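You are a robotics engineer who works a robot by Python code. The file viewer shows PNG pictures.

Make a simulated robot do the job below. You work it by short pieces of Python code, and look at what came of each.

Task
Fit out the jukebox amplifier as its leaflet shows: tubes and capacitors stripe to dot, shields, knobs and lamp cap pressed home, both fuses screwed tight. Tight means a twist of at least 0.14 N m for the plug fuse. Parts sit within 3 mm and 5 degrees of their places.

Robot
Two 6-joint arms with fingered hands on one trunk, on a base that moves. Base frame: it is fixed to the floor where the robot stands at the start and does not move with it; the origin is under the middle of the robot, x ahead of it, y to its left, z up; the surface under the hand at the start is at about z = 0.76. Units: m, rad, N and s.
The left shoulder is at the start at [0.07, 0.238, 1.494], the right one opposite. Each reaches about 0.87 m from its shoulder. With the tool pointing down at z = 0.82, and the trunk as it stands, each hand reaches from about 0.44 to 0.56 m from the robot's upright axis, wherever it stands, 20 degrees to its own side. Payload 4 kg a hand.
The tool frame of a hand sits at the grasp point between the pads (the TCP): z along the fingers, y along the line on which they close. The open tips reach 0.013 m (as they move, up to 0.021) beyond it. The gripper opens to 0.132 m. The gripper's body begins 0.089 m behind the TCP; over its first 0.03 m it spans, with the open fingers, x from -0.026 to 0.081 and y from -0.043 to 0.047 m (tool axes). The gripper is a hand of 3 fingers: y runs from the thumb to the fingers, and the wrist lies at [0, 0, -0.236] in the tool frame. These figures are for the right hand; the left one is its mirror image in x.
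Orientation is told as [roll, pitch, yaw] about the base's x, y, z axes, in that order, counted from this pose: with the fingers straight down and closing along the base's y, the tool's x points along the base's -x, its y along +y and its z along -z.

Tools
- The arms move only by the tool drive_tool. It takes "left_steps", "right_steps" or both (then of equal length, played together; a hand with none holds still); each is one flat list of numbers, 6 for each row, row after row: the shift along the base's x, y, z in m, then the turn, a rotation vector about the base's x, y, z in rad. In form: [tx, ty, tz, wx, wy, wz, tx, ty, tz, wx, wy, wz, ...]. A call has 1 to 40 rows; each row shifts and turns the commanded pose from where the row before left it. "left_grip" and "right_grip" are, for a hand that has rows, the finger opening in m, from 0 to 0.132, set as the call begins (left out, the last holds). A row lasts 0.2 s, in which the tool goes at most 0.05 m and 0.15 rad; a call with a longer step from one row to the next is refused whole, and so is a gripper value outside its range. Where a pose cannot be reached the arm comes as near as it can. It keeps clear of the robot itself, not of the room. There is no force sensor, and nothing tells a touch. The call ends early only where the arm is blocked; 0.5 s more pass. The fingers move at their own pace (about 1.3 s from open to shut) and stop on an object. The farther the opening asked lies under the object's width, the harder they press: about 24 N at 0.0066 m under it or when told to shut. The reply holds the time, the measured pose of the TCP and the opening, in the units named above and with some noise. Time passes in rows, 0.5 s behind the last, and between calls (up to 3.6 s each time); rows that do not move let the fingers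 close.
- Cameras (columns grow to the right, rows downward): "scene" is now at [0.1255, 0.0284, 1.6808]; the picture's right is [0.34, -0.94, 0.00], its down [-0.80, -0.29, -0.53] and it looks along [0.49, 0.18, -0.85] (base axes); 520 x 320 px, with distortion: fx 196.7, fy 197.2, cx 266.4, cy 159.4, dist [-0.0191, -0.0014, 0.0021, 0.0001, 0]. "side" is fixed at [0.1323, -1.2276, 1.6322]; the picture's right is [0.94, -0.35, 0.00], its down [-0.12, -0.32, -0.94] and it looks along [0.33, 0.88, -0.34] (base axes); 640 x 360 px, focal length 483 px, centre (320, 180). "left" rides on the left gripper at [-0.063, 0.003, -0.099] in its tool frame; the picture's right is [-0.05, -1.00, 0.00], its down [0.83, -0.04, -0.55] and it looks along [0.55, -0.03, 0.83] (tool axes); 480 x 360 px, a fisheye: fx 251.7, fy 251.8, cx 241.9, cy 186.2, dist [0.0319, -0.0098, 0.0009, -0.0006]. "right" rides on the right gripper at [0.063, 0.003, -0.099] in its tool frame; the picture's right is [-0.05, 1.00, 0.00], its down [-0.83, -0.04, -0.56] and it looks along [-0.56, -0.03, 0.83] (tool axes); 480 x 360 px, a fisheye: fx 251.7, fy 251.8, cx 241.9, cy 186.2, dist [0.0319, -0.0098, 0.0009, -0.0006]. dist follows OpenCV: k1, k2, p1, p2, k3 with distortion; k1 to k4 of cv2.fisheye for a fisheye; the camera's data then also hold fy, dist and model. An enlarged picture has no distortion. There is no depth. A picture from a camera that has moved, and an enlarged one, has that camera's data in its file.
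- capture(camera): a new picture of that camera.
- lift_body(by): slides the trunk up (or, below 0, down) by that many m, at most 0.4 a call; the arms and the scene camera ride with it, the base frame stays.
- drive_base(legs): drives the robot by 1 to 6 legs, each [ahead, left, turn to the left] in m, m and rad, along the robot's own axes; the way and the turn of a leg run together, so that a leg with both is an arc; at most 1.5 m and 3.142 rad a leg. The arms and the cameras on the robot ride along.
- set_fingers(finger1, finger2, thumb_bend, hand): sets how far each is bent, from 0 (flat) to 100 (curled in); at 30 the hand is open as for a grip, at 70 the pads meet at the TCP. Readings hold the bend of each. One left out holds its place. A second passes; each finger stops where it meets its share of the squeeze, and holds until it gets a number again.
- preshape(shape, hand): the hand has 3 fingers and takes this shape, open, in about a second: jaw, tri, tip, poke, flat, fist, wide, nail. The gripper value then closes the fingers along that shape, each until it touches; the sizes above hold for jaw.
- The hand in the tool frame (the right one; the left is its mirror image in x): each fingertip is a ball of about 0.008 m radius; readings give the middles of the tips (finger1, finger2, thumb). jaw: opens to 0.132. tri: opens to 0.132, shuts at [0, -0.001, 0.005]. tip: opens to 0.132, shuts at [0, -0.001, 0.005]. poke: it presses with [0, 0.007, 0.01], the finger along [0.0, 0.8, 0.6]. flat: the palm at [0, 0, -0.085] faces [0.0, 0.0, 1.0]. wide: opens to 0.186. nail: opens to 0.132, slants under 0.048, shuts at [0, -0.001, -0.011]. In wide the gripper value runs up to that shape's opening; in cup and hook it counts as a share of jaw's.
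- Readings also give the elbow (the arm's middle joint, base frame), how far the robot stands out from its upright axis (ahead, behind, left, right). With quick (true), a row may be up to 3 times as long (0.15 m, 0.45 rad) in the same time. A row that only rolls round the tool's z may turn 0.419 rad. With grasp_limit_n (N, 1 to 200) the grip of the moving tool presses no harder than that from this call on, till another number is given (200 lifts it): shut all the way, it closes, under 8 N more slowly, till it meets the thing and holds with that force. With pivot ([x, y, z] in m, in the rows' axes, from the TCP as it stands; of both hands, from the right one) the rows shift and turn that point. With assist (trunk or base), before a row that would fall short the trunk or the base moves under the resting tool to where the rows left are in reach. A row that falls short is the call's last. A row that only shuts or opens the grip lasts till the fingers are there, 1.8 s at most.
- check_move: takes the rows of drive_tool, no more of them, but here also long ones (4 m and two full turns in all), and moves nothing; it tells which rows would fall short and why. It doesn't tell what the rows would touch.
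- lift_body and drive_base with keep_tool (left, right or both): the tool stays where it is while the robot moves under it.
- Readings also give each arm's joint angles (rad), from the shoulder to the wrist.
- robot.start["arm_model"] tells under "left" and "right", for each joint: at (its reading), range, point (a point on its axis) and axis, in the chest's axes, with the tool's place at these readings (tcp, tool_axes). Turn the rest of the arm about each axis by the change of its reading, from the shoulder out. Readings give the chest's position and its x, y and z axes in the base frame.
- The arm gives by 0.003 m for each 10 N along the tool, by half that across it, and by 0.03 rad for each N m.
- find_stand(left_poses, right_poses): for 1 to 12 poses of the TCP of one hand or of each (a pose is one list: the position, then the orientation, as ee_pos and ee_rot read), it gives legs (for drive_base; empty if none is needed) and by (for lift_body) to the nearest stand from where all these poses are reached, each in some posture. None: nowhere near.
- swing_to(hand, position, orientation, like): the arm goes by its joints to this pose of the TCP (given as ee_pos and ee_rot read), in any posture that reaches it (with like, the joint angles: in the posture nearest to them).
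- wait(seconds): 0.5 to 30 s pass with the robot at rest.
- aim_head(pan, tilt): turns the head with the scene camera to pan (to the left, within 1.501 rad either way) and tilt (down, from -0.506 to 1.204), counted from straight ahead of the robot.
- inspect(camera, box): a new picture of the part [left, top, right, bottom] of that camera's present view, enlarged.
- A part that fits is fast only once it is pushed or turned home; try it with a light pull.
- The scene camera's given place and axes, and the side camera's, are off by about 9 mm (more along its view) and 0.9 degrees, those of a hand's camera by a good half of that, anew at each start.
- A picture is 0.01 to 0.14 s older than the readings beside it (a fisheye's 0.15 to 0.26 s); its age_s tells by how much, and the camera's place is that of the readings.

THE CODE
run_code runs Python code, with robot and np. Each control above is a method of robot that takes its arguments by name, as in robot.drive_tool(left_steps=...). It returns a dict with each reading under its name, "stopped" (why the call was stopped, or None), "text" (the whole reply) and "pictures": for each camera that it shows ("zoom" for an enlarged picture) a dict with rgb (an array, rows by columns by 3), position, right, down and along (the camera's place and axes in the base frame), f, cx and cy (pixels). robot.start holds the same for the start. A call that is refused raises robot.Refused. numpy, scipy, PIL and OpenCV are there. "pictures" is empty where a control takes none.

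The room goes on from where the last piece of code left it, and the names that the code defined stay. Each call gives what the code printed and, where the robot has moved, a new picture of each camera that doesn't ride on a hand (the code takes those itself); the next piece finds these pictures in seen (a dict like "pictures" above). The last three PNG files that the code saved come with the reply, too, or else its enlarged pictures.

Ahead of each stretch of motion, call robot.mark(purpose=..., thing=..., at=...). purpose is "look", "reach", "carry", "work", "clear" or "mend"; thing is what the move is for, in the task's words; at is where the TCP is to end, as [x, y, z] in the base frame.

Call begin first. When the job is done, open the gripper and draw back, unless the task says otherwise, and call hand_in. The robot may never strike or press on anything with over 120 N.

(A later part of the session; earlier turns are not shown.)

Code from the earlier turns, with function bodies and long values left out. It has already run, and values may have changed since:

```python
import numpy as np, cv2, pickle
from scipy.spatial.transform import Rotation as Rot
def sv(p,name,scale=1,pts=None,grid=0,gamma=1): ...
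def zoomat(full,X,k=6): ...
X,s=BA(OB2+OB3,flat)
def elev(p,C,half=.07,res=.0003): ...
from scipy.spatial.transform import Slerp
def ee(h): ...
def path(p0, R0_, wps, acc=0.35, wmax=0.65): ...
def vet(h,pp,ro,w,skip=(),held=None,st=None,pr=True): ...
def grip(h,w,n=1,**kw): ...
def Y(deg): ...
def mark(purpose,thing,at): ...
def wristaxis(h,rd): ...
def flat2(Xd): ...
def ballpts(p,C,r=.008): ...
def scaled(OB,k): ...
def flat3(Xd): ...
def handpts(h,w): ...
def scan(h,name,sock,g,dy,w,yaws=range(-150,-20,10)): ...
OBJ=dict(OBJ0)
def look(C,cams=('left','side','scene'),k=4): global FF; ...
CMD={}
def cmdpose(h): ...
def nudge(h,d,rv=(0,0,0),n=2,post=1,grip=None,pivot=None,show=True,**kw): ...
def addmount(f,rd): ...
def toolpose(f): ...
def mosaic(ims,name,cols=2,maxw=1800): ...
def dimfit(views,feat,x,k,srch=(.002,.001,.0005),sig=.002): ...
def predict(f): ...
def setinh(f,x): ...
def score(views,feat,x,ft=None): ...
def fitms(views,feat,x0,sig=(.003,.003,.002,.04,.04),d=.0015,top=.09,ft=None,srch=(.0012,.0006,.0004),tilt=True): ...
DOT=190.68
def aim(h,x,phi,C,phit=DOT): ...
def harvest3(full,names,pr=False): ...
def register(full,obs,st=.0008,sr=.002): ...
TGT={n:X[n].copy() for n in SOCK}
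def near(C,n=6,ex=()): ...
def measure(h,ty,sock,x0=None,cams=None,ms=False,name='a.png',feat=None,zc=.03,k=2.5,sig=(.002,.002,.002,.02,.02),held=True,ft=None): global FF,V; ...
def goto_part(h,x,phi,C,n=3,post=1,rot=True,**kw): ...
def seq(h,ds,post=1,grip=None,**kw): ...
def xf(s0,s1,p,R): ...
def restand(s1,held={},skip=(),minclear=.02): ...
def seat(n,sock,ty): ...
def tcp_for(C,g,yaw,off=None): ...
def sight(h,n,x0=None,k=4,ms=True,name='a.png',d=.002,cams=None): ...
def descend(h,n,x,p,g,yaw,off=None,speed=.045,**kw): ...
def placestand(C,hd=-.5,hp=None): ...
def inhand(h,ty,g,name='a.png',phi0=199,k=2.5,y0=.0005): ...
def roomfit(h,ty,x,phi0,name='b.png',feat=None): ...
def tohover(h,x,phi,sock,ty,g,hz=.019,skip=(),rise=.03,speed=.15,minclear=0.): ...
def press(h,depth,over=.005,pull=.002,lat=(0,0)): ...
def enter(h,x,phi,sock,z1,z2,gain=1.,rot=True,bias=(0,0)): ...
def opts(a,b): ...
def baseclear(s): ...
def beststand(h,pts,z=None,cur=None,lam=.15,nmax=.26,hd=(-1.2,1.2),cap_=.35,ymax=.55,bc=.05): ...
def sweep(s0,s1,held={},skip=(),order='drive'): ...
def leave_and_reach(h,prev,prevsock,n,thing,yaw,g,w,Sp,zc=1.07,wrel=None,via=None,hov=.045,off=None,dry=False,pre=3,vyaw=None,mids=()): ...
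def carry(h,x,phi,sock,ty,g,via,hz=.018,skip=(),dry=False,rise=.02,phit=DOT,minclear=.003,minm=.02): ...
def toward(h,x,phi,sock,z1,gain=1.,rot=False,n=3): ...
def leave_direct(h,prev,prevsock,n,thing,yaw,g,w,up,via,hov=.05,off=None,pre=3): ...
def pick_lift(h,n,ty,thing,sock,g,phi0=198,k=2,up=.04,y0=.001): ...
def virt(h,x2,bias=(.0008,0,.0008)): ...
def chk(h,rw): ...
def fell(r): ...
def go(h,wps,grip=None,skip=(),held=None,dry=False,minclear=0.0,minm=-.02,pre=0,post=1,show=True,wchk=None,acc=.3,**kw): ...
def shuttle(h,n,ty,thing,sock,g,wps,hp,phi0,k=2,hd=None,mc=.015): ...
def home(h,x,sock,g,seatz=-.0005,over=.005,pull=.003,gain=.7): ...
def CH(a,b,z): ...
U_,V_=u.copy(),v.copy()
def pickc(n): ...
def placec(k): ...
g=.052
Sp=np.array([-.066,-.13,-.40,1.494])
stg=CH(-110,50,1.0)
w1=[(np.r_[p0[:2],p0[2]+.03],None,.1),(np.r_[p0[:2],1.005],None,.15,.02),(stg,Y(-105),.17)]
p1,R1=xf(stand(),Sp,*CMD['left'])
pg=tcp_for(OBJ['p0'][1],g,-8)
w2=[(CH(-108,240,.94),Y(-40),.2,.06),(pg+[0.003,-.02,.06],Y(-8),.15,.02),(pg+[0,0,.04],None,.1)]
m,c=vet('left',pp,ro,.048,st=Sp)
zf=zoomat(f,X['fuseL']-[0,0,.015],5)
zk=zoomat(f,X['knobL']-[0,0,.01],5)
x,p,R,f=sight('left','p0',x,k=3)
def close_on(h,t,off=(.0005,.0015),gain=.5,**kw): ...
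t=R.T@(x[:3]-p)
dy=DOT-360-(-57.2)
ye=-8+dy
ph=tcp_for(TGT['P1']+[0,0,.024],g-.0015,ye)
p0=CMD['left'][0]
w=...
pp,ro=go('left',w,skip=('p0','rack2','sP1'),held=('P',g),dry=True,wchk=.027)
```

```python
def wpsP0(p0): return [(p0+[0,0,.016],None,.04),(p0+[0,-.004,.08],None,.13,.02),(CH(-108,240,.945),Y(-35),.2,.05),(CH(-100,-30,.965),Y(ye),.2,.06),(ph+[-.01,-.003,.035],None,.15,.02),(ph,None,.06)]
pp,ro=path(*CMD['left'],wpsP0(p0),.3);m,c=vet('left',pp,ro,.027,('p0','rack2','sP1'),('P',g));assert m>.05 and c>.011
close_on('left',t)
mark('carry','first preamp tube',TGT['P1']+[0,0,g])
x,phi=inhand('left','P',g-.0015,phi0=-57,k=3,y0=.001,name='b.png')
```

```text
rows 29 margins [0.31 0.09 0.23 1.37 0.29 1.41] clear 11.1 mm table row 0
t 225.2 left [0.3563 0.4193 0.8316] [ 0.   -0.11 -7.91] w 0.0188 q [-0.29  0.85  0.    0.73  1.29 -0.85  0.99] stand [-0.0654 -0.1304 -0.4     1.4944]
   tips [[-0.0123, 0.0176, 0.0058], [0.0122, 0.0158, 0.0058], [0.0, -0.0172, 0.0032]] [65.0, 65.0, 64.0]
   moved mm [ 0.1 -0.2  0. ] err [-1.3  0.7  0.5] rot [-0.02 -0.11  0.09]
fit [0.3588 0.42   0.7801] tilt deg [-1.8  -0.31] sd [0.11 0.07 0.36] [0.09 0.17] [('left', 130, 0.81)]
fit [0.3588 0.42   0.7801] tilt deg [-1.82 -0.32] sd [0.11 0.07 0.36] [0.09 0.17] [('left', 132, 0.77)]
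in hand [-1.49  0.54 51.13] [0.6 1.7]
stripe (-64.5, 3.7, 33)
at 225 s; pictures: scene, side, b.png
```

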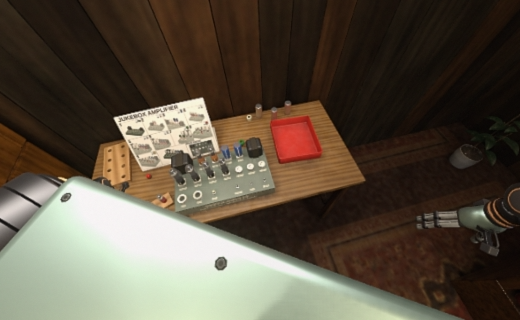

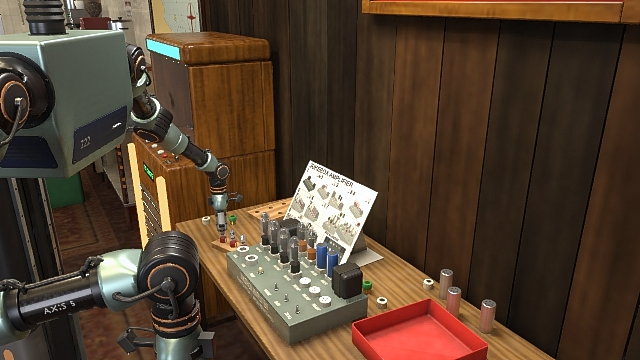

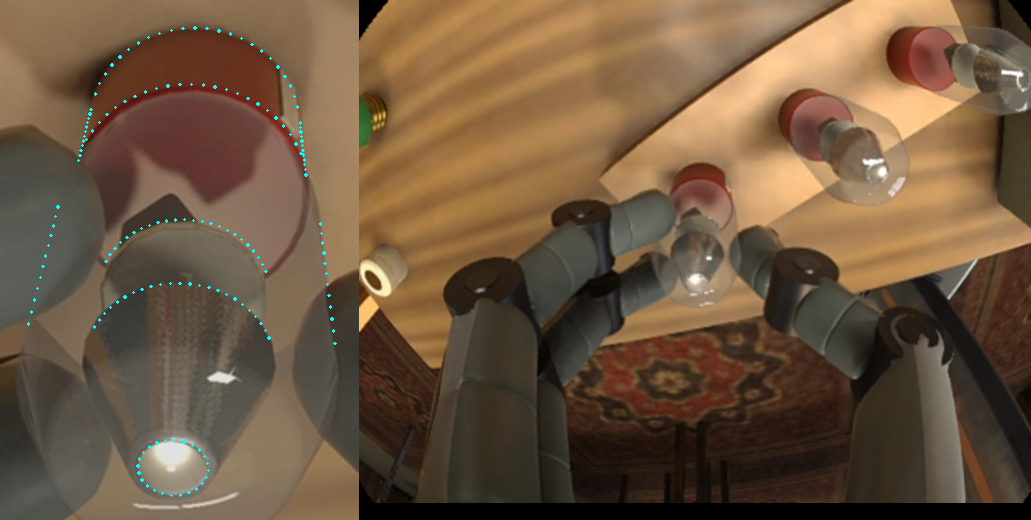

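```python
go('left',wpsP0(CMD['left'][0]),skip=('p0','rack2','sP1'),held=('P',g),post=2,minclear=.008,minm=.04)
x,phi=measure('left','P','P1',ms=True,k=3)
```

```text
rows 29 margins [0.31 0.09 0.23 1.38 0.29 1.41] clear 11.1 mm table row 0
t 231.5 left [ 0.5228 -0.0389  0.9242] [  -0.23   -0.29 -119.75] w 0.019 q [ 0.29  0.18  0.    1.24  0.18 -1.54 -0.18] stand [-0.0654 -0.1304 -0.4     1.4943]
   tips [[-0.0115, 0.0157, 0.0049], [0.0122, 0.0148, 0.0035], [0.0006, -0.0161, 0.0033]] [65.0, 66.0, 65.0]
   err mm [-1.9  0.8  3.3] rot deg [-0.13  0.34  0.37]
 reg scene 4 [ 0.17 -0.11  0.12 -0.16 -0.37 -0.07] rms 0.37
 reg left 4 [-0.17  0.27  0.49  0.32  0.21  0.83] rms 0.57
fit [ 0.5235 -0.0402  0.8726] tilt deg [0.82 1.84] sd [0.07 0.07 0.09] [0.11 0.1 ] [('left', 117, 0.67), ('side', 152, 0.78), ('scene', 136, 0.67)]
in hand [-0.82  0.99 50.72] [-0.17  1.78]
OFF mm [-3.07 -0.07 26.23] tilt [0.82 1.84] stripe 187.0 [(182.0, 4.6, 43), (186.0, 3.7, 56), (188.0, 3.3, 64)]
at 232 s; pictures: scene, side, a.png
```

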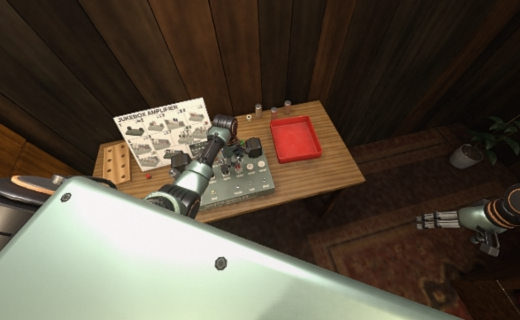

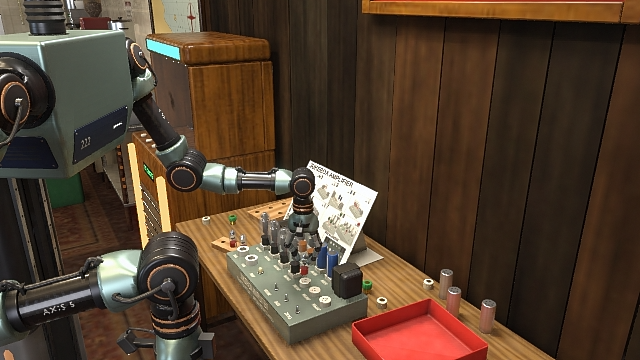

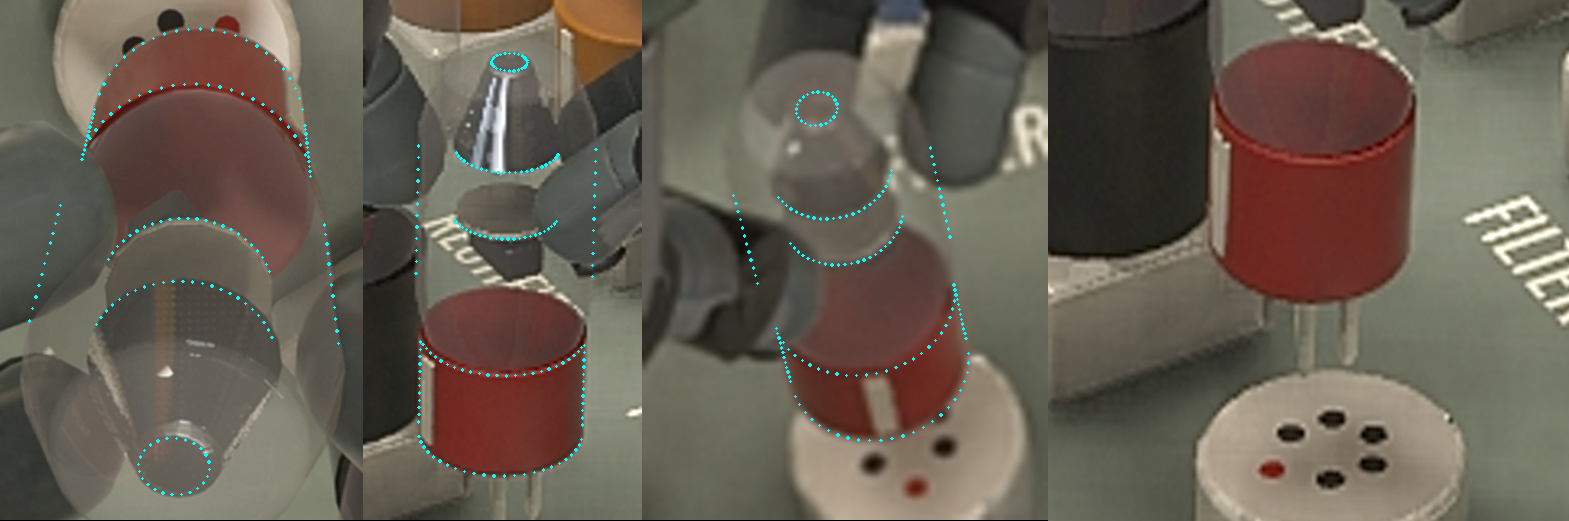

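```python
enter('left',x,187.6,'P1',.020,.0155,gain=.8,rot=True)
x,phi=measure('left','P','P1',x0=np.r_[TGT['P1']+[0,0,.0155],0,0],ms=True,k=3)
```

```text
t 232.7 left [ 0.5246 -0.0399  0.9111] [   2.01    0.   -116.94] w 0.019 q [ 0.27  0.17  0.    1.23  0.17 -1.47 -0.13] stand [-0.0654 -0.1304 -0.4     1.4943]
   tips [[-0.0115, 0.0157, 0.0049], [0.0122, 0.0148, 0.0035], [0.0006, -0.0161, 0.0033]] [65.0, 66.0, 65.0]
   moved mm [  1.8  -1.  -13.1] err [-0.9 -0.9  0.9] rot [-0.19  0.09  0.1 ]
 reg scene 4 [ 0.15 -0.12  0.11 -0.16 -0.31 -0.07] rms 0.37
 reg left 4 [-0.75  1.06  0.57  1.14  0.72  1.51] rms 0.19
fit [ 0.5271 -0.0412  0.8598] tilt deg [0.08 0.05] sd [0.07 0.07 0.09] [0.1 0.1] [('left', 122, 0.68), ('side', 140, 0.71), ('scene', 144, 0.57)]
in hand [-0.48  0.71 51.82] [-0.02  1.92]
OFF mm [ 0.55 -1.08 13.43] tilt [0.08 0.05] stripe 189.73333333333335 [(186.9, 4.0, 37), (190.0, 3.3, 41), (192.3, 3.2, 66)]
at 233 s; pictures: scene, side, a.png
```

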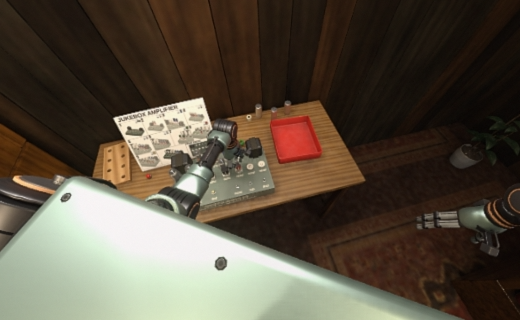

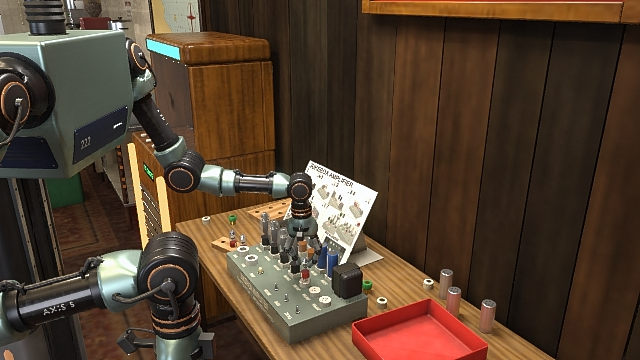

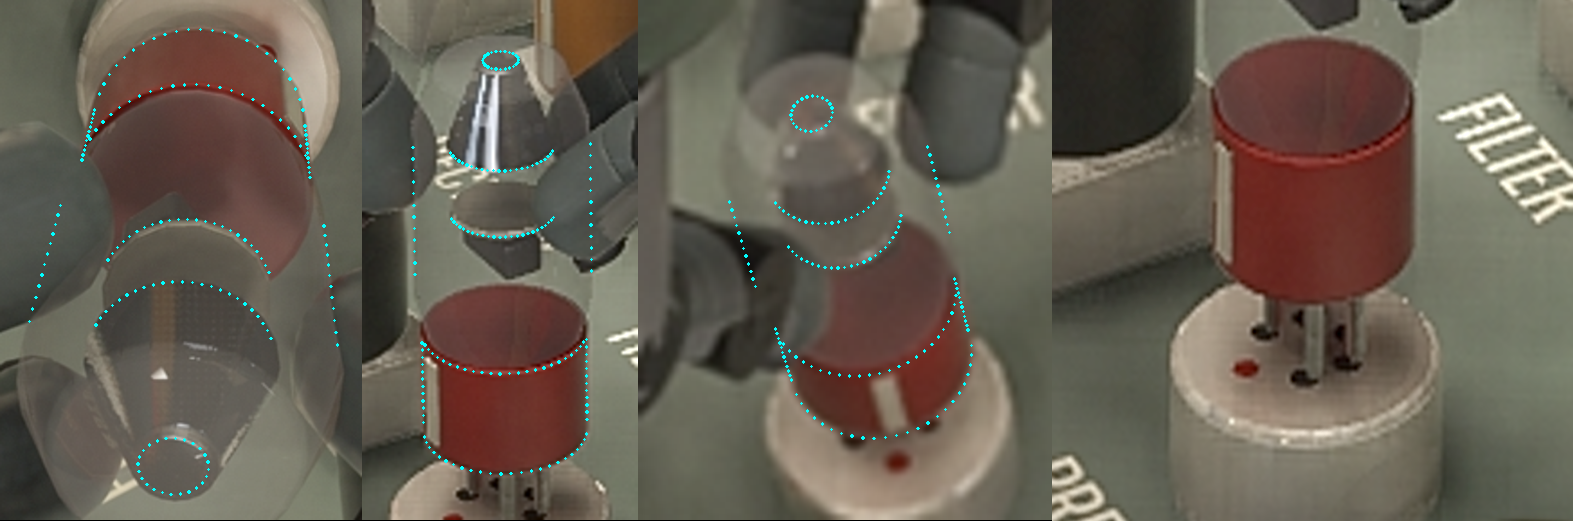

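```python
enter('left',x,None,'P1',.0131,.009,gain=.8,rot=False)
x,phi=measure('left','P','P1',x0=np.r_[TGT['P1']+[0,0,.009],0,0],ms=True,k=3)
```

```text
t 234.1 left [ 0.5252 -0.0391  0.9062] [   1.95    0.06 -116.88] w 0.019 q [ 0.27  0.17  0.    1.21  0.17 -1.46 -0.13] stand [-0.0654 -0.1304 -0.4     1.4942]
   tips [[-0.0115, 0.0157, 0.0049], [0.0122, 0.0148, 0.0035], [0.0006, -0.0161, 0.0033]] [65.0, 66.0, 65.0]
   moved mm [ 0.6  0.8 -4.9] err [ 0.1 -1.   0.5] rot [-0.11  0.12  0.15]
 reg scene 4 [ 0.16 -0.11  0.11 -0.16 -0.33 -0.07] rms 0.38
 reg left 2 [-0.46 -1.5  -0.19 -0.71  0.45 -0.16] rms 0.28
fit [ 0.5269 -0.0397  0.855 ] tilt deg [-0.04  0.25] sd [0.07 0.07 0.1 ] [0.11 0.09] [('left', 112, 0.69), ('side', 142, 0.77), ('scene', 140, 0.6)]
in hand [ 0.01  0.26 53.27] [0.22 2.06]
OFF mm [0.34 0.41 8.56] tilt [-0.04  0.25] stripe 190.45 [(183.7, 4.7, 47), (186.9, 4.3, 40), (194.0, 3.1, 63)]
at 234 s; pictures: scene, side, a.png
```

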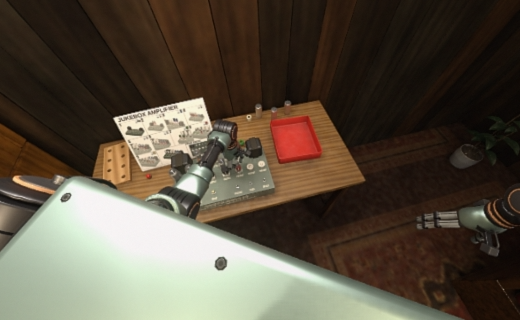

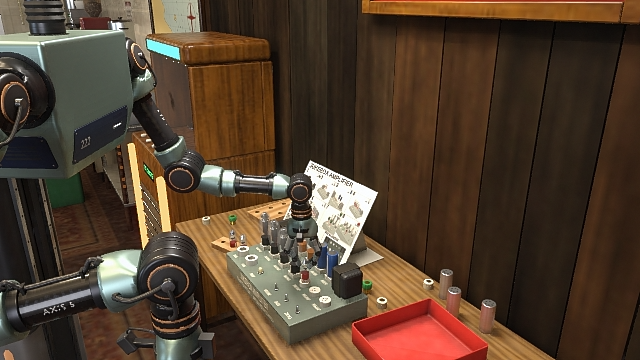

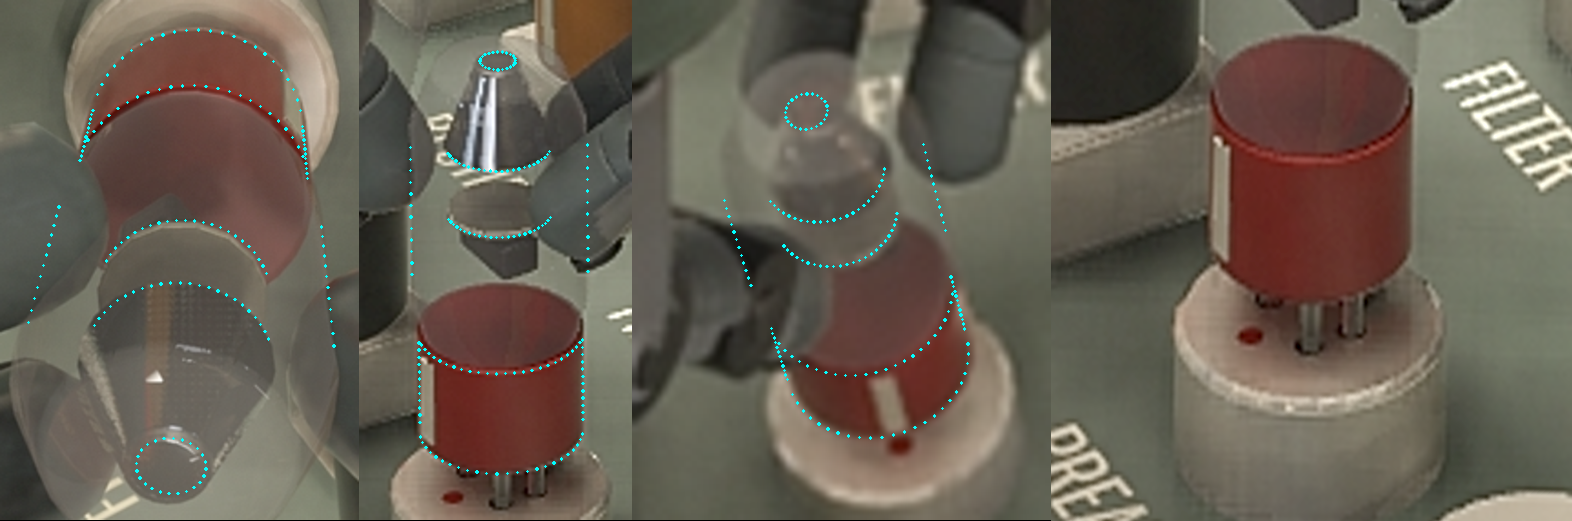

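```python
mark('work','first preamp tube',TGT['P1']+[0,0,.051])
home('left',x,'P1',.046,seatz=0)
x,phi=measure('left','P','P1',x0=np.r_[TGT['P1'],0,0],cams=('side','scene'),ms=True,k=3)
```

```text
t 236.9 left [ 0.5236 -0.0375  0.9015] [   1.95   -0.06 -116.94] w 0.0189 q [ 0.27  0.17  0.    1.2   0.17 -1.44 -0.13] stand [-0.0654 -0.1305 -0.4     1.4943]
   tips [[-0.0122, 0.0175, 0.0053], [0.0122, 0.0148, 0.0035], [0.0006, -0.0161, 0.0033]] [65.0, 66.0, 65.0]
   moved mm [-1.6  1.6 -4.7] err [-1.1  0.9  1.1] rot [-0.21  0.17  0.1 ]
 reg scene 4 [ 0.16 -0.09  0.12 -0.13 -0.35 -0.05] rms 0.42
 reg left 4 [-0.   -0.33  0.74 -0.22  0.04  0.42] rms 0.27
fit [ 0.529  -0.0393  0.8459] tilt deg [-0.25 -0.16] sd [0.12 0.14 0.14] [0.21 0.18] [('side', 78, 0.58), ('scene', 132, 0.73)]
in hand [ 1.28  3.13 55.97] [0.15 1.76]
OFF mm [ 2.44  0.76 -0.5 ] tilt [-0.25 -0.16] stripe 191.8 [(175.1, 0.9, 17), (191.8, 3.2, 59)]
at 237 s; pictures: scene, side, a.png
```

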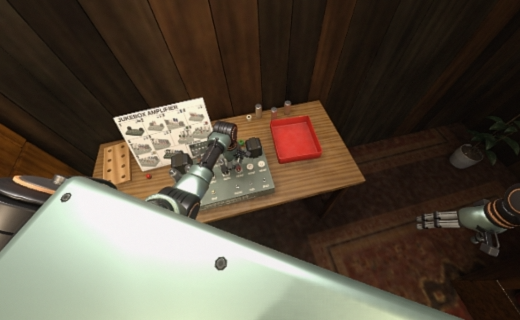

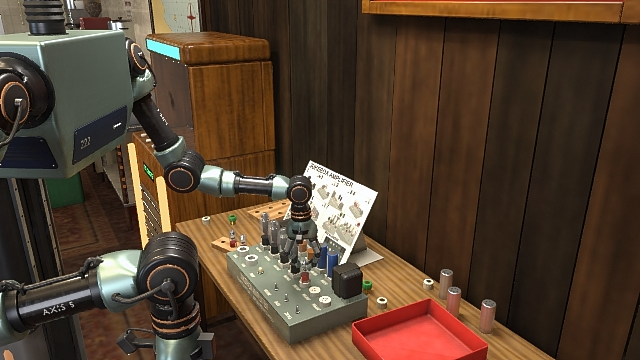

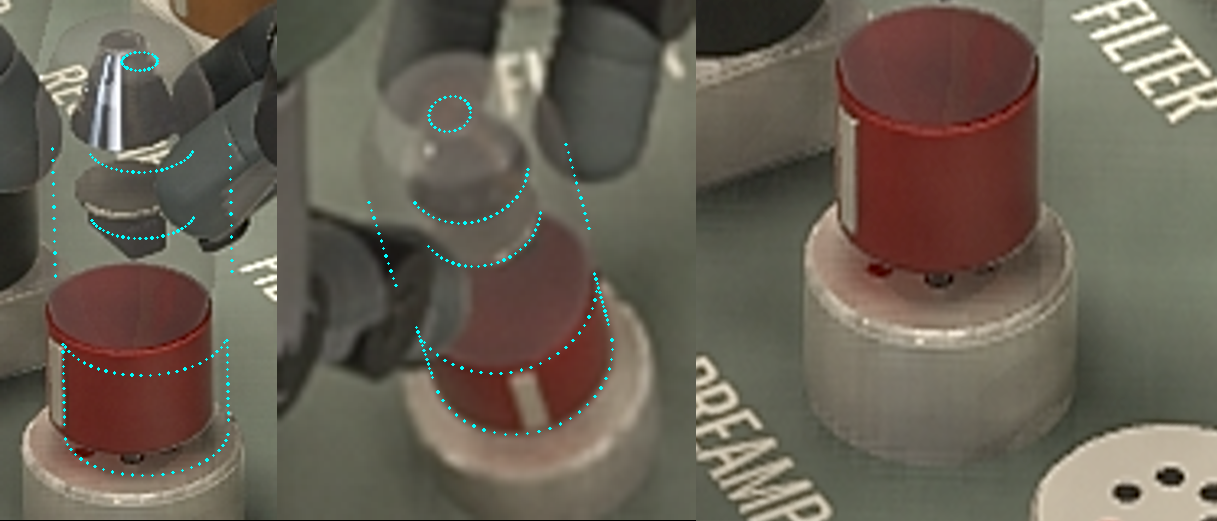

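```python
x,phi=measure('left','P','P1',x0=np.r_[TGT['P1']+[0,0,.004],0,0],ms=True,k=3)
print(CMD['left'][0],ee('left')[0])
```

```text
reg scene 4 [ 0.16 -0.09  0.12 -0.13 -0.35 -0.05] rms 0.42
 reg left 3 [ 0.05 -0.44  0.71  0.21  0.12  0.28] rms 0.11
fit [ 0.5262 -0.04    0.8507] tilt deg [ 0.05 -0.33] sd [0.06 0.07 0.1 ] [0.11 0.09] [('left', 116, 0.78), ('side', 141, 0.82), ('scene', 135, 0.7)]
in hand [-0.55  1.07 51.03] [-0.18  1.73]
OFF mm [-0.33  0.08  4.35] tilt [ 0.05 -0.33] stripe 183.36666666666667 [(167.8, 2.1, 32), (190.5, 3.1, 36), (191.8, 3.2, 60)]
[ 0.5247 -0.0384  0.9004] [ 0.5236 -0.0375  0.9015]
at 237 s; pictures: a.png
```

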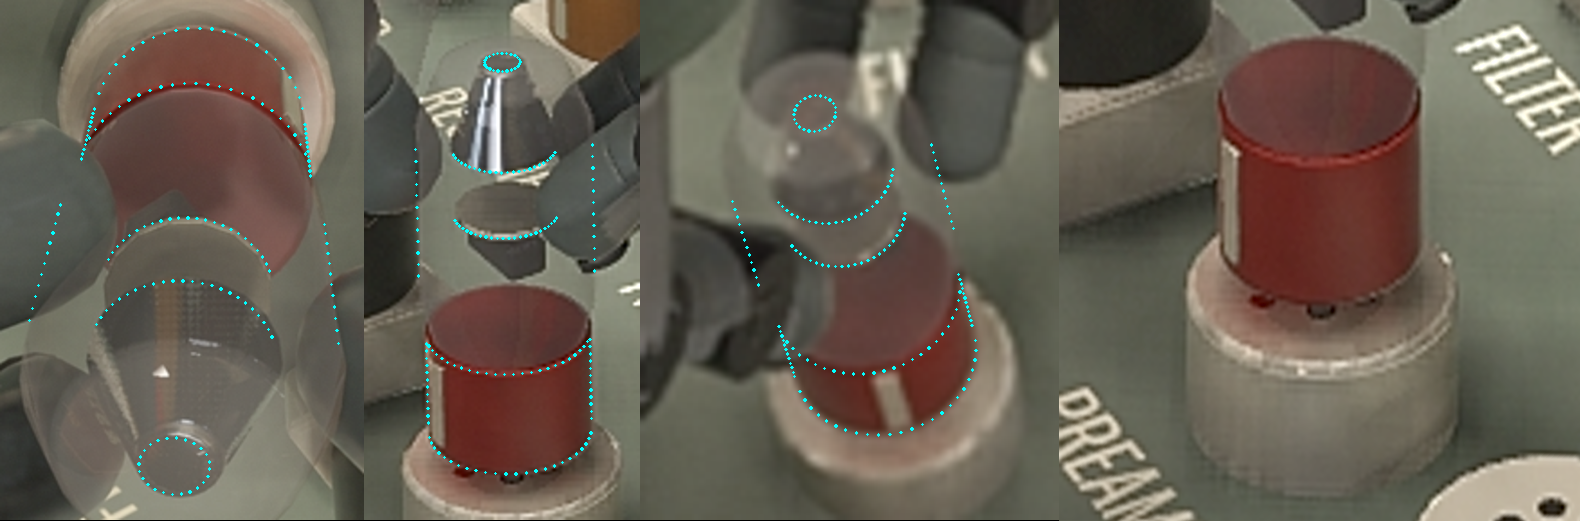

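```python
mark('mend','first preamp tube',TGT['P1']+[0,0,.051])
seq('left',[((0,0,-.0095),4),((0,0,0),1)])
x,phi=measure('left','P','P1',x0=np.r_[TGT['P1']+[0,0,.001],0,0],ms=True,k=3)
print(CMD['left'][0],ee('left')[0])
```

```text
t 238.2 left [ 0.5239 -0.0384  0.8961] [   1.95   -0.06 -116.94] w 0.0194 q [ 0.29  0.17  0.    1.16  0.17 -1.42 -0.14] stand [-0.0654 -0.1304 -0.4     1.4929]
   tips [[-0.011, 0.016, 0.0048], [0.0122, 0.0148, 0.0035], [0.0006, -0.0161, 0.0033]] [65.0, 66.0, 65.0]
   moved mm [ 0.3 -0.9 -5.4] err [-0.8  0.   5.2] rot [-0.21  0.17  0.1 ]
 reg scene 4 [ 0.17 -0.1   0.12 -0.14 -0.35 -0.06] rms 0.35
 reg left 4 [ 0.48  0.51 -0.66 -1.14 -1.02  1.14] rms 0.15
fit [ 0.5264 -0.0403  0.8459] tilt deg [-0.2   0.12] sd [0.05 0.06 0.09] [0.1  0.09] [('left', 120, 0.79), ('side', 146, 0.73), ('scene', 141, 0.67)]
in hand [-1.11  0.27 50.1 ] [0.23 1.97]
OFF mm [-0.13 -0.18 -0.53] tilt [-0.2   0.12] stripe 190.0 [(167.8, 1.7, 42), (188.7, 4.0, 48), (191.3, 3.1, 62)]
[ 0.5247 -0.0384  0.8909] [ 0.5239 -0.0384  0.8961]
at 238 s; pictures: scene, side, a.png
```

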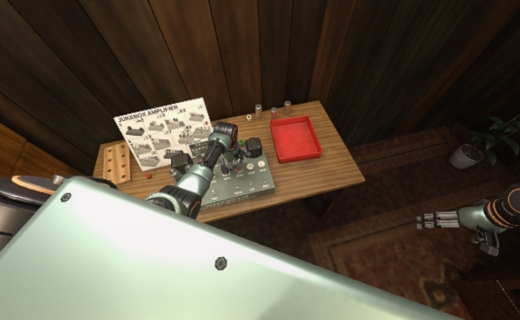

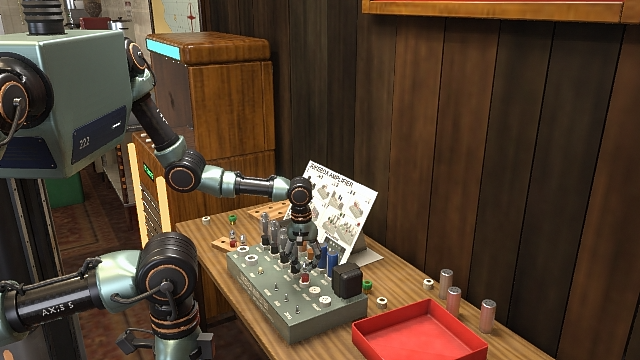

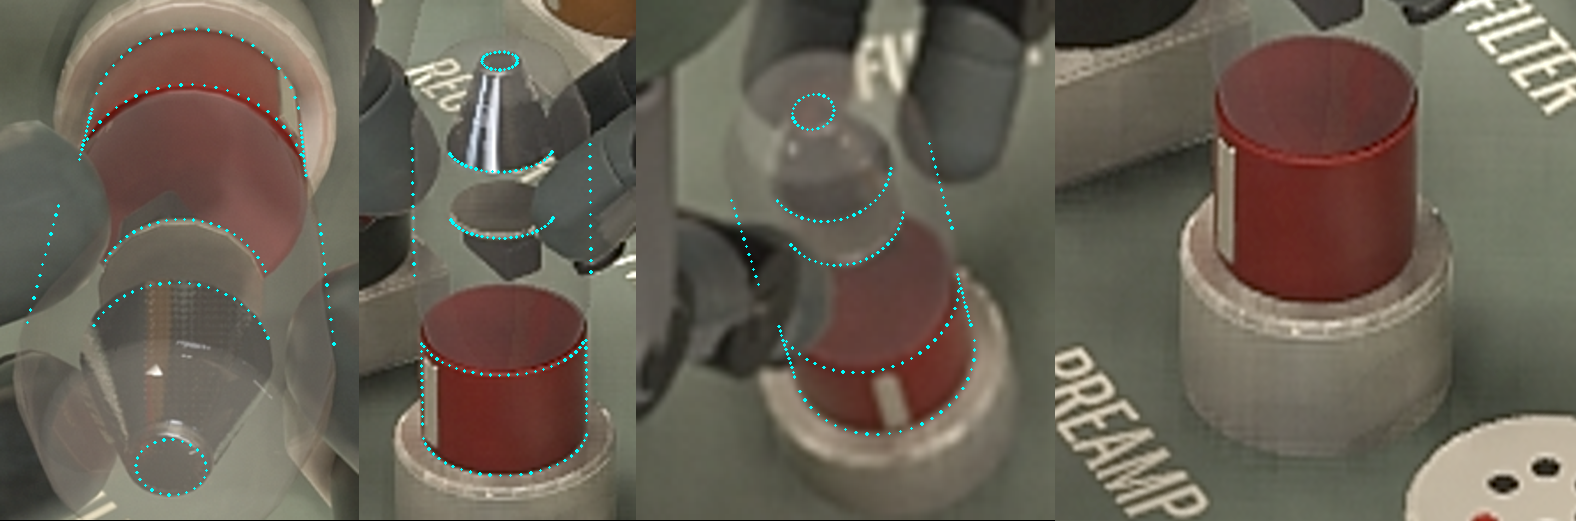

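```python
seq('left',[((0,0,.0072),3),((0,0,0),1)])
x,phi=measure('left','P','P1',x0=np.r_[TGT['P1']+[0,0,.0005],0,0],ms=True,k=3)
print(CMD['left'][0],ee('left')[0])
```

```text
t 239.3 left [ 0.525  -0.0387  0.8969] [   1.83    0.   -116.88] w 0.0193 q [ 0.28  0.17  0.    1.18  0.17 -1.43 -0.13] stand [-0.0653 -0.1305 -0.4     1.4935]
   tips [[-0.0124, 0.0154, 0.0044], [0.0122, 0.0148, 0.0035], [0.0006, -0.0161, 0.0033]] [65.0, 66.0, 65.0]
   moved mm [ 1.1 -0.3  0.8] err [ 0.3 -0.3 -1.2] rot [-0.11  0.24  0.15]
 reg scene 4 [ 0.15 -0.1   0.11 -0.14 -0.32 -0.06] rms 0.36
 reg left 4 [ 1.5   0.41 -0.21 -0.47 -1.12  1.29] rms 0.12
fit [ 0.5263 -0.0402  0.8459] tilt deg [0.   0.52] sd [0.05 0.07 0.09] [0.1  0.09] [('left', 122, 0.8), ('side', 144, 0.76), ('scene', 140, 0.72)]
in hand [-1.02  0.39 50.96] [0.18 2.38]
OFF mm [-0.24 -0.08 -0.5 ] tilt [0.   0.52] stripe 190.45 [(167.6, 1.7, 43), (189.4, 4.0, 47), (191.5, 3.1, 56)]
[ 0.5247 -0.0384  0.8981] [ 0.525  -0.0387  0.8969]
at 239 s; pictures: scene, side, a.png
```

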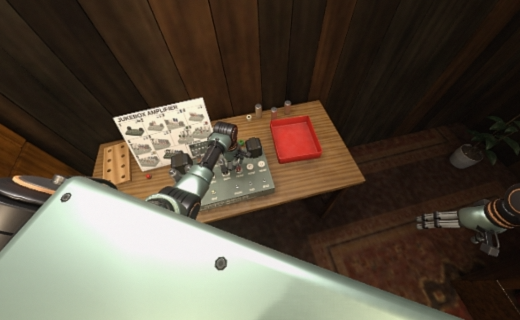

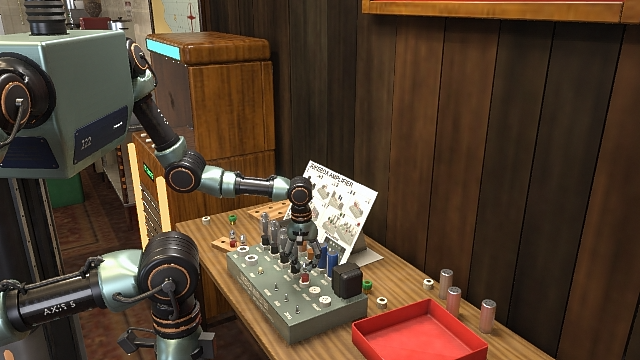

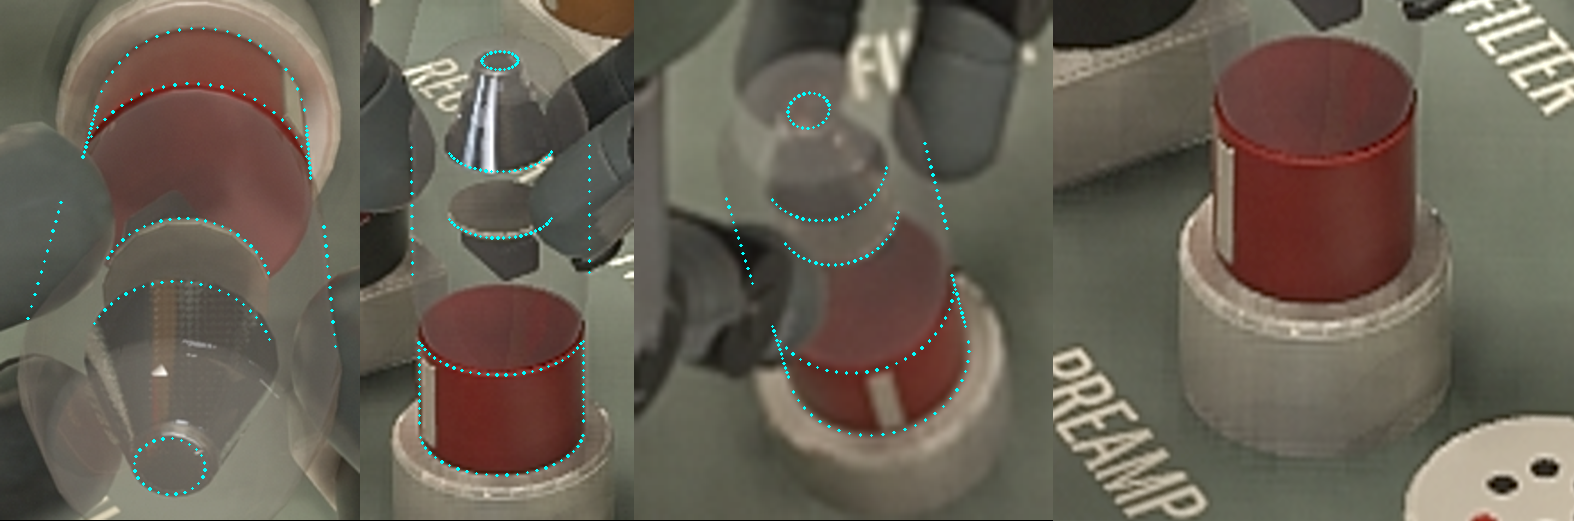

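```python
seat('p0','P1','P')
def backP(prev,sock,n,thing,yaw,wrel=.040,dry=False,first=None):
    p0,R0=CMD['left'];pg=tcp_for(OBJ[n][1],g,yaw,off=(.0003,.0012));y0=np.degrees(np.arctan2(R0[1,0],R0[0,0]))-180;y0=(y0+270)%360-270
    w=[(p0+[0,0,.03],None,.09),(p0+[-.006,-.002,.058],None,.15,.02),(first if first is not None else CH(-100,-30,.965),Y(y0+.25*(yaw-y0)),.2,.06),(CH(-112,240,.935),Y(yaw),.2,.05),(pg+[-.005,-.005,.06],None,.15,.02),(pg+[0,0,.04],None,.1)]
    if not dry: mark('reach',thing,pg)
    return go('left',w,grip=wrel,pre=3,post=2,skip=('i'+sock,),dry=dry,minclear=.005,minm=.04)
backP('first preamp tube','P1','p1','second preamp tube',-63,dry=True)
backP('first preamp tube','P1','p1','second preamp tube',-63)
x,p,R,f=sight('left','p1',k=4)
```

```text
rows 20 margins [0.45 0.24 0.63 1.62 0.29 1.97] clear 16.5 mm iO4 row 1
rows 20 margins [0.45 0.24 0.63 1.62 0.29 1.97] clear 16.5 mm iO4 row 1
t 245.3 left [0.3853 0.375  0.8724] [ -0.23  -0.34 -62.91] w 0.0406 q [-0.43  0.95  0.    1.07  1.24 -0.91  0.35] stand [-0.0654 -0.1304 -0.4     1.4933]
   tips [[-0.0123, 0.0281, 0.0046], [0.0124, 0.0263, 0.0046], [0.0004, -0.0289, 0.0037]] [58.0, 58.0, 58.0]
   err mm [-0.2  1.3  0.9] rot deg [-0.41  0.05  0.09]
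fit [0.3855 0.3736 0.7798] tilt deg [-0.04 -0.  ] sd [0.05 0.06 0.18] [0.05 0.05] [('left', 135, 0.81)]
part in tool [-1.15  0.17 93.3 ] tool [0.3852 0.3753 0.8731] cmd [0.3855 0.3737 0.8715] [(-58.3, 2.9, 49)]
at 245 s; pictures: scene, side, a.png
```

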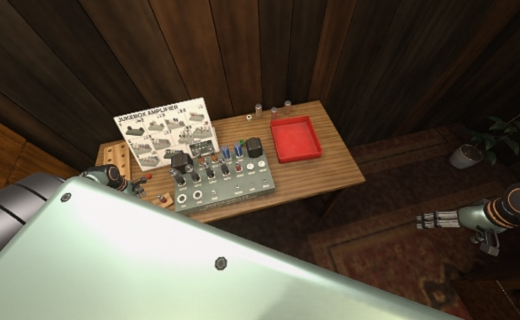

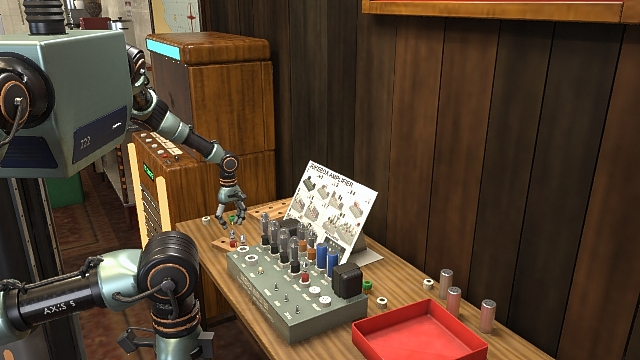

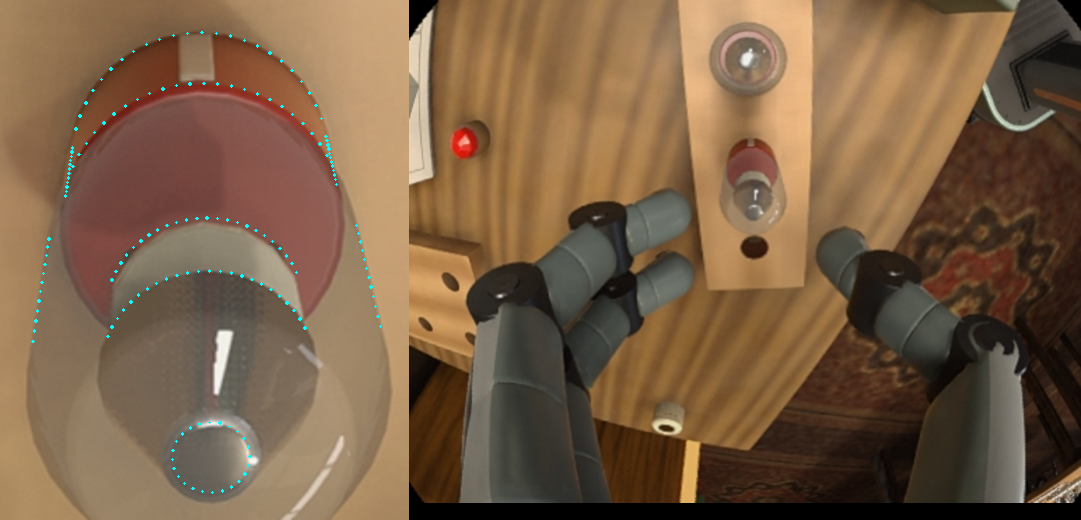

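```python
zl=zoomat(f,OBJ['lamp'][1]+[0,0,.012],6);FL=[zl]
mosaic([sv(zl,None,1.5),sv(elev(zl,OBJ['lamp'][1]+[0,0,.012],.02,.00006),None,1)],'b.png',2)
descend('left','p1',x,(p+CMD['left'][0])/2,g,-63,off=(.0004,.0016))
x,p,R,f=sight('left','p1',x,k=3)
```

```text
rows 6 margins [0.73 0.41 0.37 1.66 0.6  2.63] clear 24.1 mm p2 row 5
t 247.0 left [0.3837 0.3721 0.8331] [ -0.23  -0.23 -62.91] w 0.0406 q [-0.26  0.82  0.    0.86  1.14 -0.9   0.21] stand [-0.0654 -0.1304 -0.4     1.4933]
   tips [[-0.0123, 0.0281, 0.0046], [0.0124, 0.0263, 0.0046], [0.0004, -0.0289, 0.0037]] [58.0, 58.0, 58.0]
   err mm [-0.7  0.4  2.1] rot deg [-0.31  0.1   0.09]
fit [0.3867 0.3731 0.7805] tilt deg [-0.07 -0.02] sd [0.06 0.07 0.16] [0.05 0.05] [('left', 133, 0.78)]
part in tool [-0.76  2.74 52.2 ] tool [0.384  0.3729 0.8327] cmd [0.3844 0.3717 0.831 ] [(-57.9, 3.0, 50)]
at 247 s; pictures: scene, side, b.png, a.png
```

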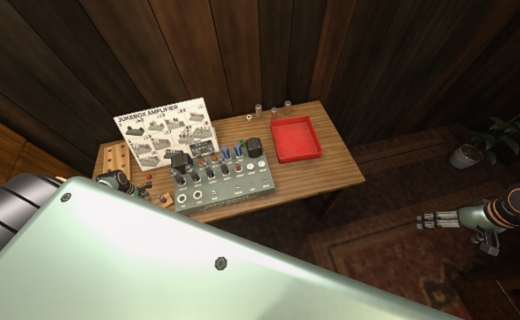

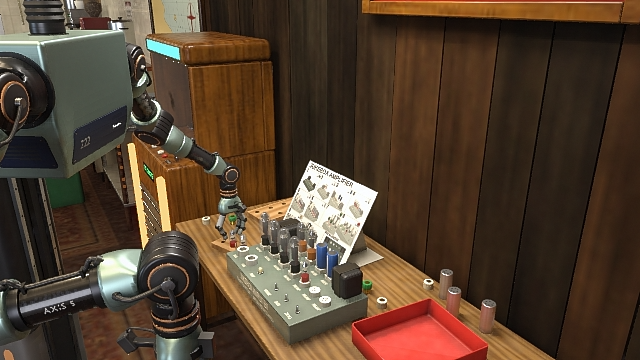

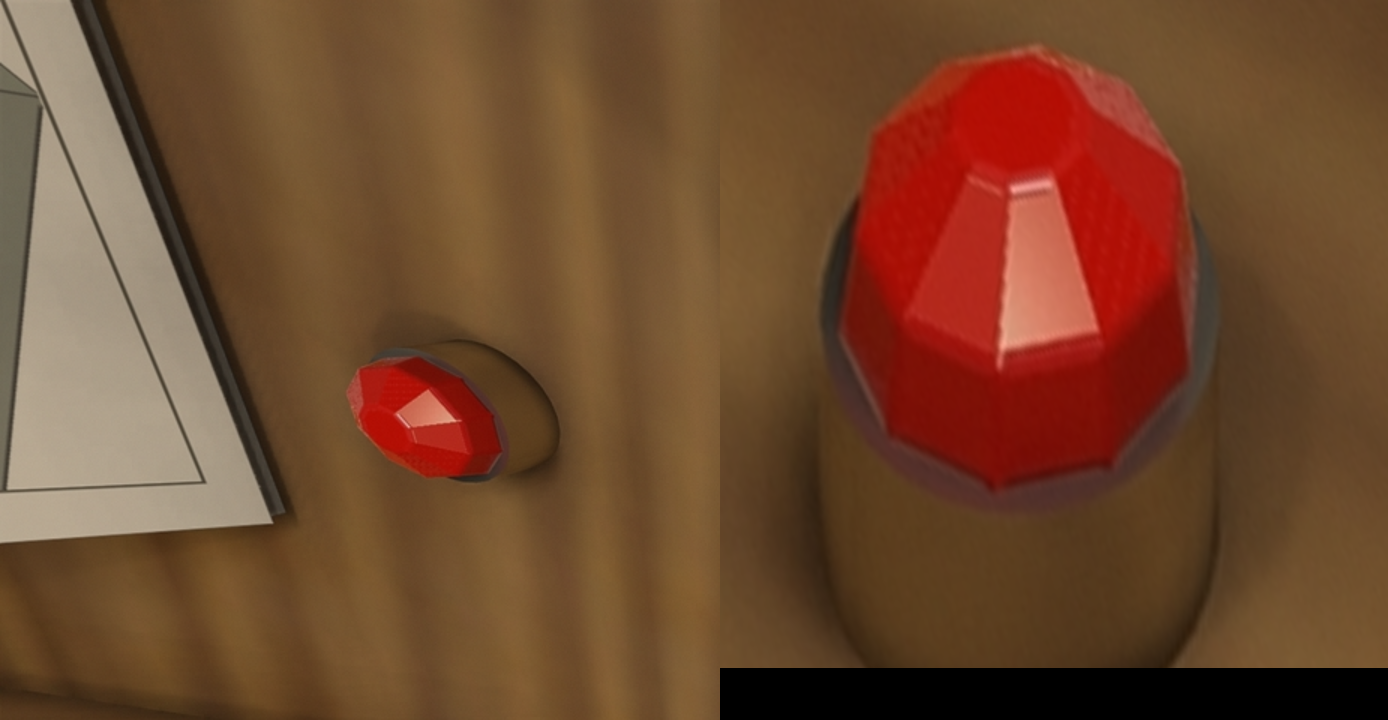

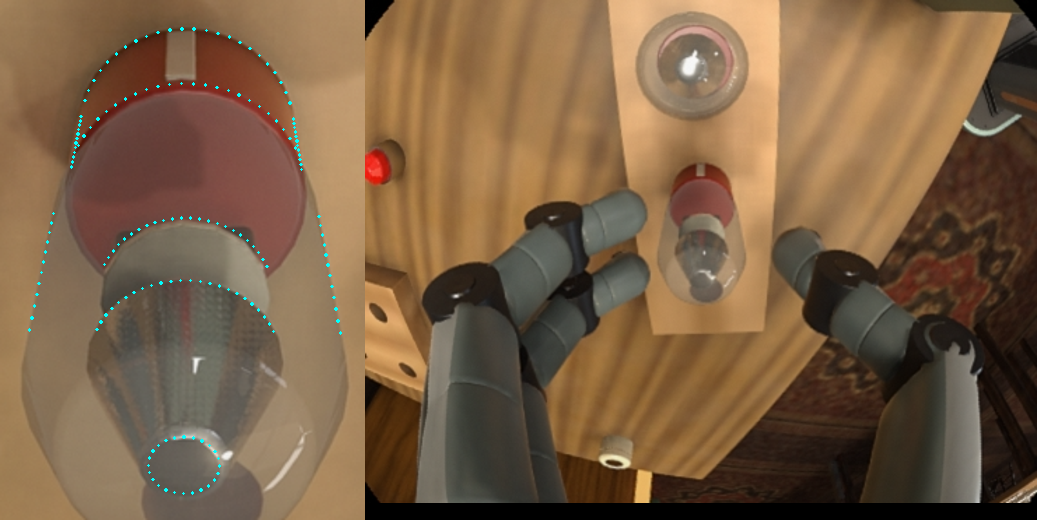

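```python
grip('left',0.0)
mark('carry','second preamp tube',TGT['P3']+[0,0,g])
x,phi=inhand('left','P',g-.001,phi0=-57,k=3,y0=.002,name='b.png')
def wpsP(sock,x,phi,hz=.022,b=None):
    p0,R0=CMD['left'];xv=virt('left',x,bias=(0,0,0));ph,Rh=aim('left',xv,phi,TGT[sock]+[0,0,hz],DOT-360)
    sl=Slerp([0,1],Rot.from_matrix([R0,Rh]));b=(TGT[sock][:2]-TGT['O4'][:2])@V_*1000+35 if b is None else b
    return [(p0+[0,0,.016],None,.04),(p0+[0,-.002,.078],None,.13,.02),(CH(-108,240,.94),sl(.22).as_matrix(),.2,.05),(CH(-100,b,.96),Rh,.2,.06),(ph+[-.01,-.003,.033],None,.15,.02),(ph,None,.06)]
w=wpsP('P3',x,phi);go('left',w,skip=('p1','rack2','sP3','table'),held=('P',g),dry=True)
```

```text
t 248.7 left [0.384  0.3723 0.8305] [ -0.23  -0.23 -62.91] w 0.0215 q [-0.26  0.82  0.    0.85  1.14 -0.9   0.21] stand [-0.0654 -0.1304 -0.4     1.4932]
   tips [[-0.0114, 0.0168, 0.0036], [0.0118, 0.0172, 0.0038], [0.0007, -0.0158, 0.0037]] [65.0, 65.0, 64.0]
fit [0.3846 0.3735 0.7807] tilt deg [-0.76  1.47] sd [0.09 0.09 0.36] [0.16 0.11] [('left', 126, 0.77)]
fit [0.3846 0.3735 0.7808] tilt deg [-0.74  1.49] sd [0.09 0.09 0.36] [0.16 0.11] [('left', 133, 0.71)]
in hand [-0.5   1.29 50.29] [-0.22  1.34]
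stripe (-54.5, 3.1, 45)
rows 28 margins [0.42 0.09 0.35 1.58 0.3  1.88] clear 20.8 mm p2 row 0
at 249 s; pictures: scene, side, b.png
```

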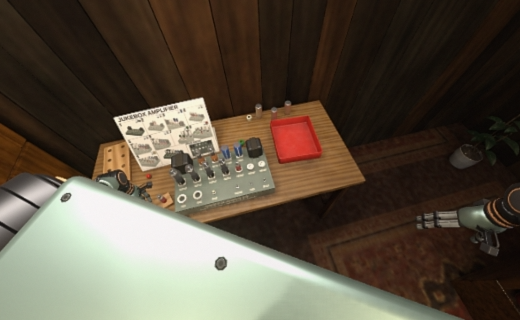

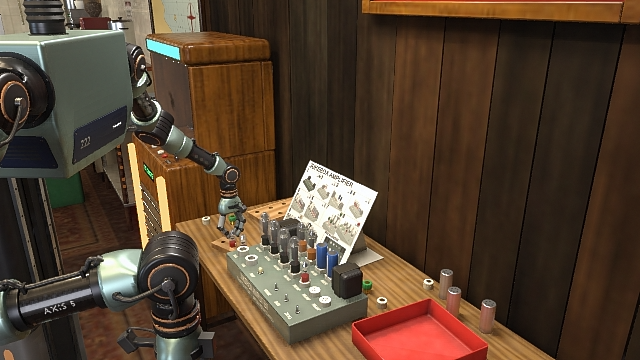

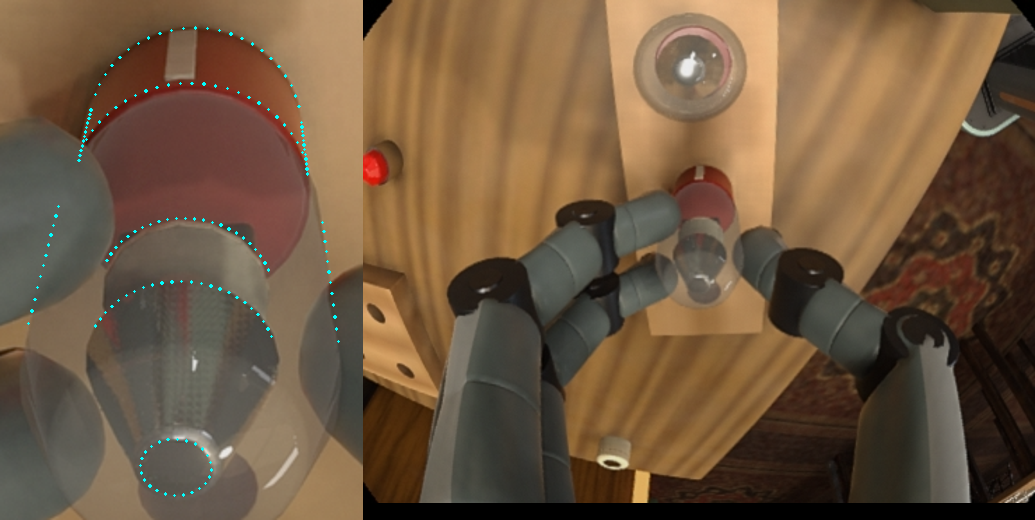

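```python
w=wpsP('P3',x,phi,hz=.019)
go('left',w,skip=('p1','rack2','sP3','table'),held=('P',g),post=2,minclear=.008,minm=.04)
x,phi=measure('left','P','P3',ms=True,k=3)
```

```text
rows 28 margins [0.42 0.09 0.33 1.58 0.3  1.88] clear 20.8 mm p2 row 0
t 254.8 left [ 0.5481 -0.1512  0.9183] [   1.32   -0.29 -177.67] w 0.0202 q [ 0.54 -0.02  0.    0.87  0.01 -1.4  -1.12] stand [-0.0654 -0.1304 -0.4     1.4936]
   tips [[-0.0115, 0.016, 0.0041], [0.0116, 0.0176, 0.0055], [0.0007, -0.0158, 0.0037]] [65.0, 65.0, 64.0]
   err mm [-0.1 -1.9  2.7] rot deg [0.33 0.28 0.15]
 reg scene 2 [ 0.16 -0.08  0.08 -0.1  -0.3  -0.08] rms 0.13
 reg left 2 [ 1.55  0.14  0.21  0.21 -0.83 -0.22] rms 0.15
fit [ 0.549  -0.1536  0.8672] tilt deg [0.37 0.5 ] sd [0.07 0.07 0.1 ] [0.1 0.1] [('left', 105, 0.78), ('side', 104, 0.59), ('scene', 125, 0.69)]
in hand [ 0.2   1.23 51.87] [0.27 1.63]
OFF mm [ 1.19 -1.48 20.81] tilt [0.37 0.5 ] stripe 190.26666666666665 [(192.1, 3.1, 61), (187.7, 3.8, 63), (191.0, 3.2, 75)]
at 255 s; pictures: scene, side, a.png
```

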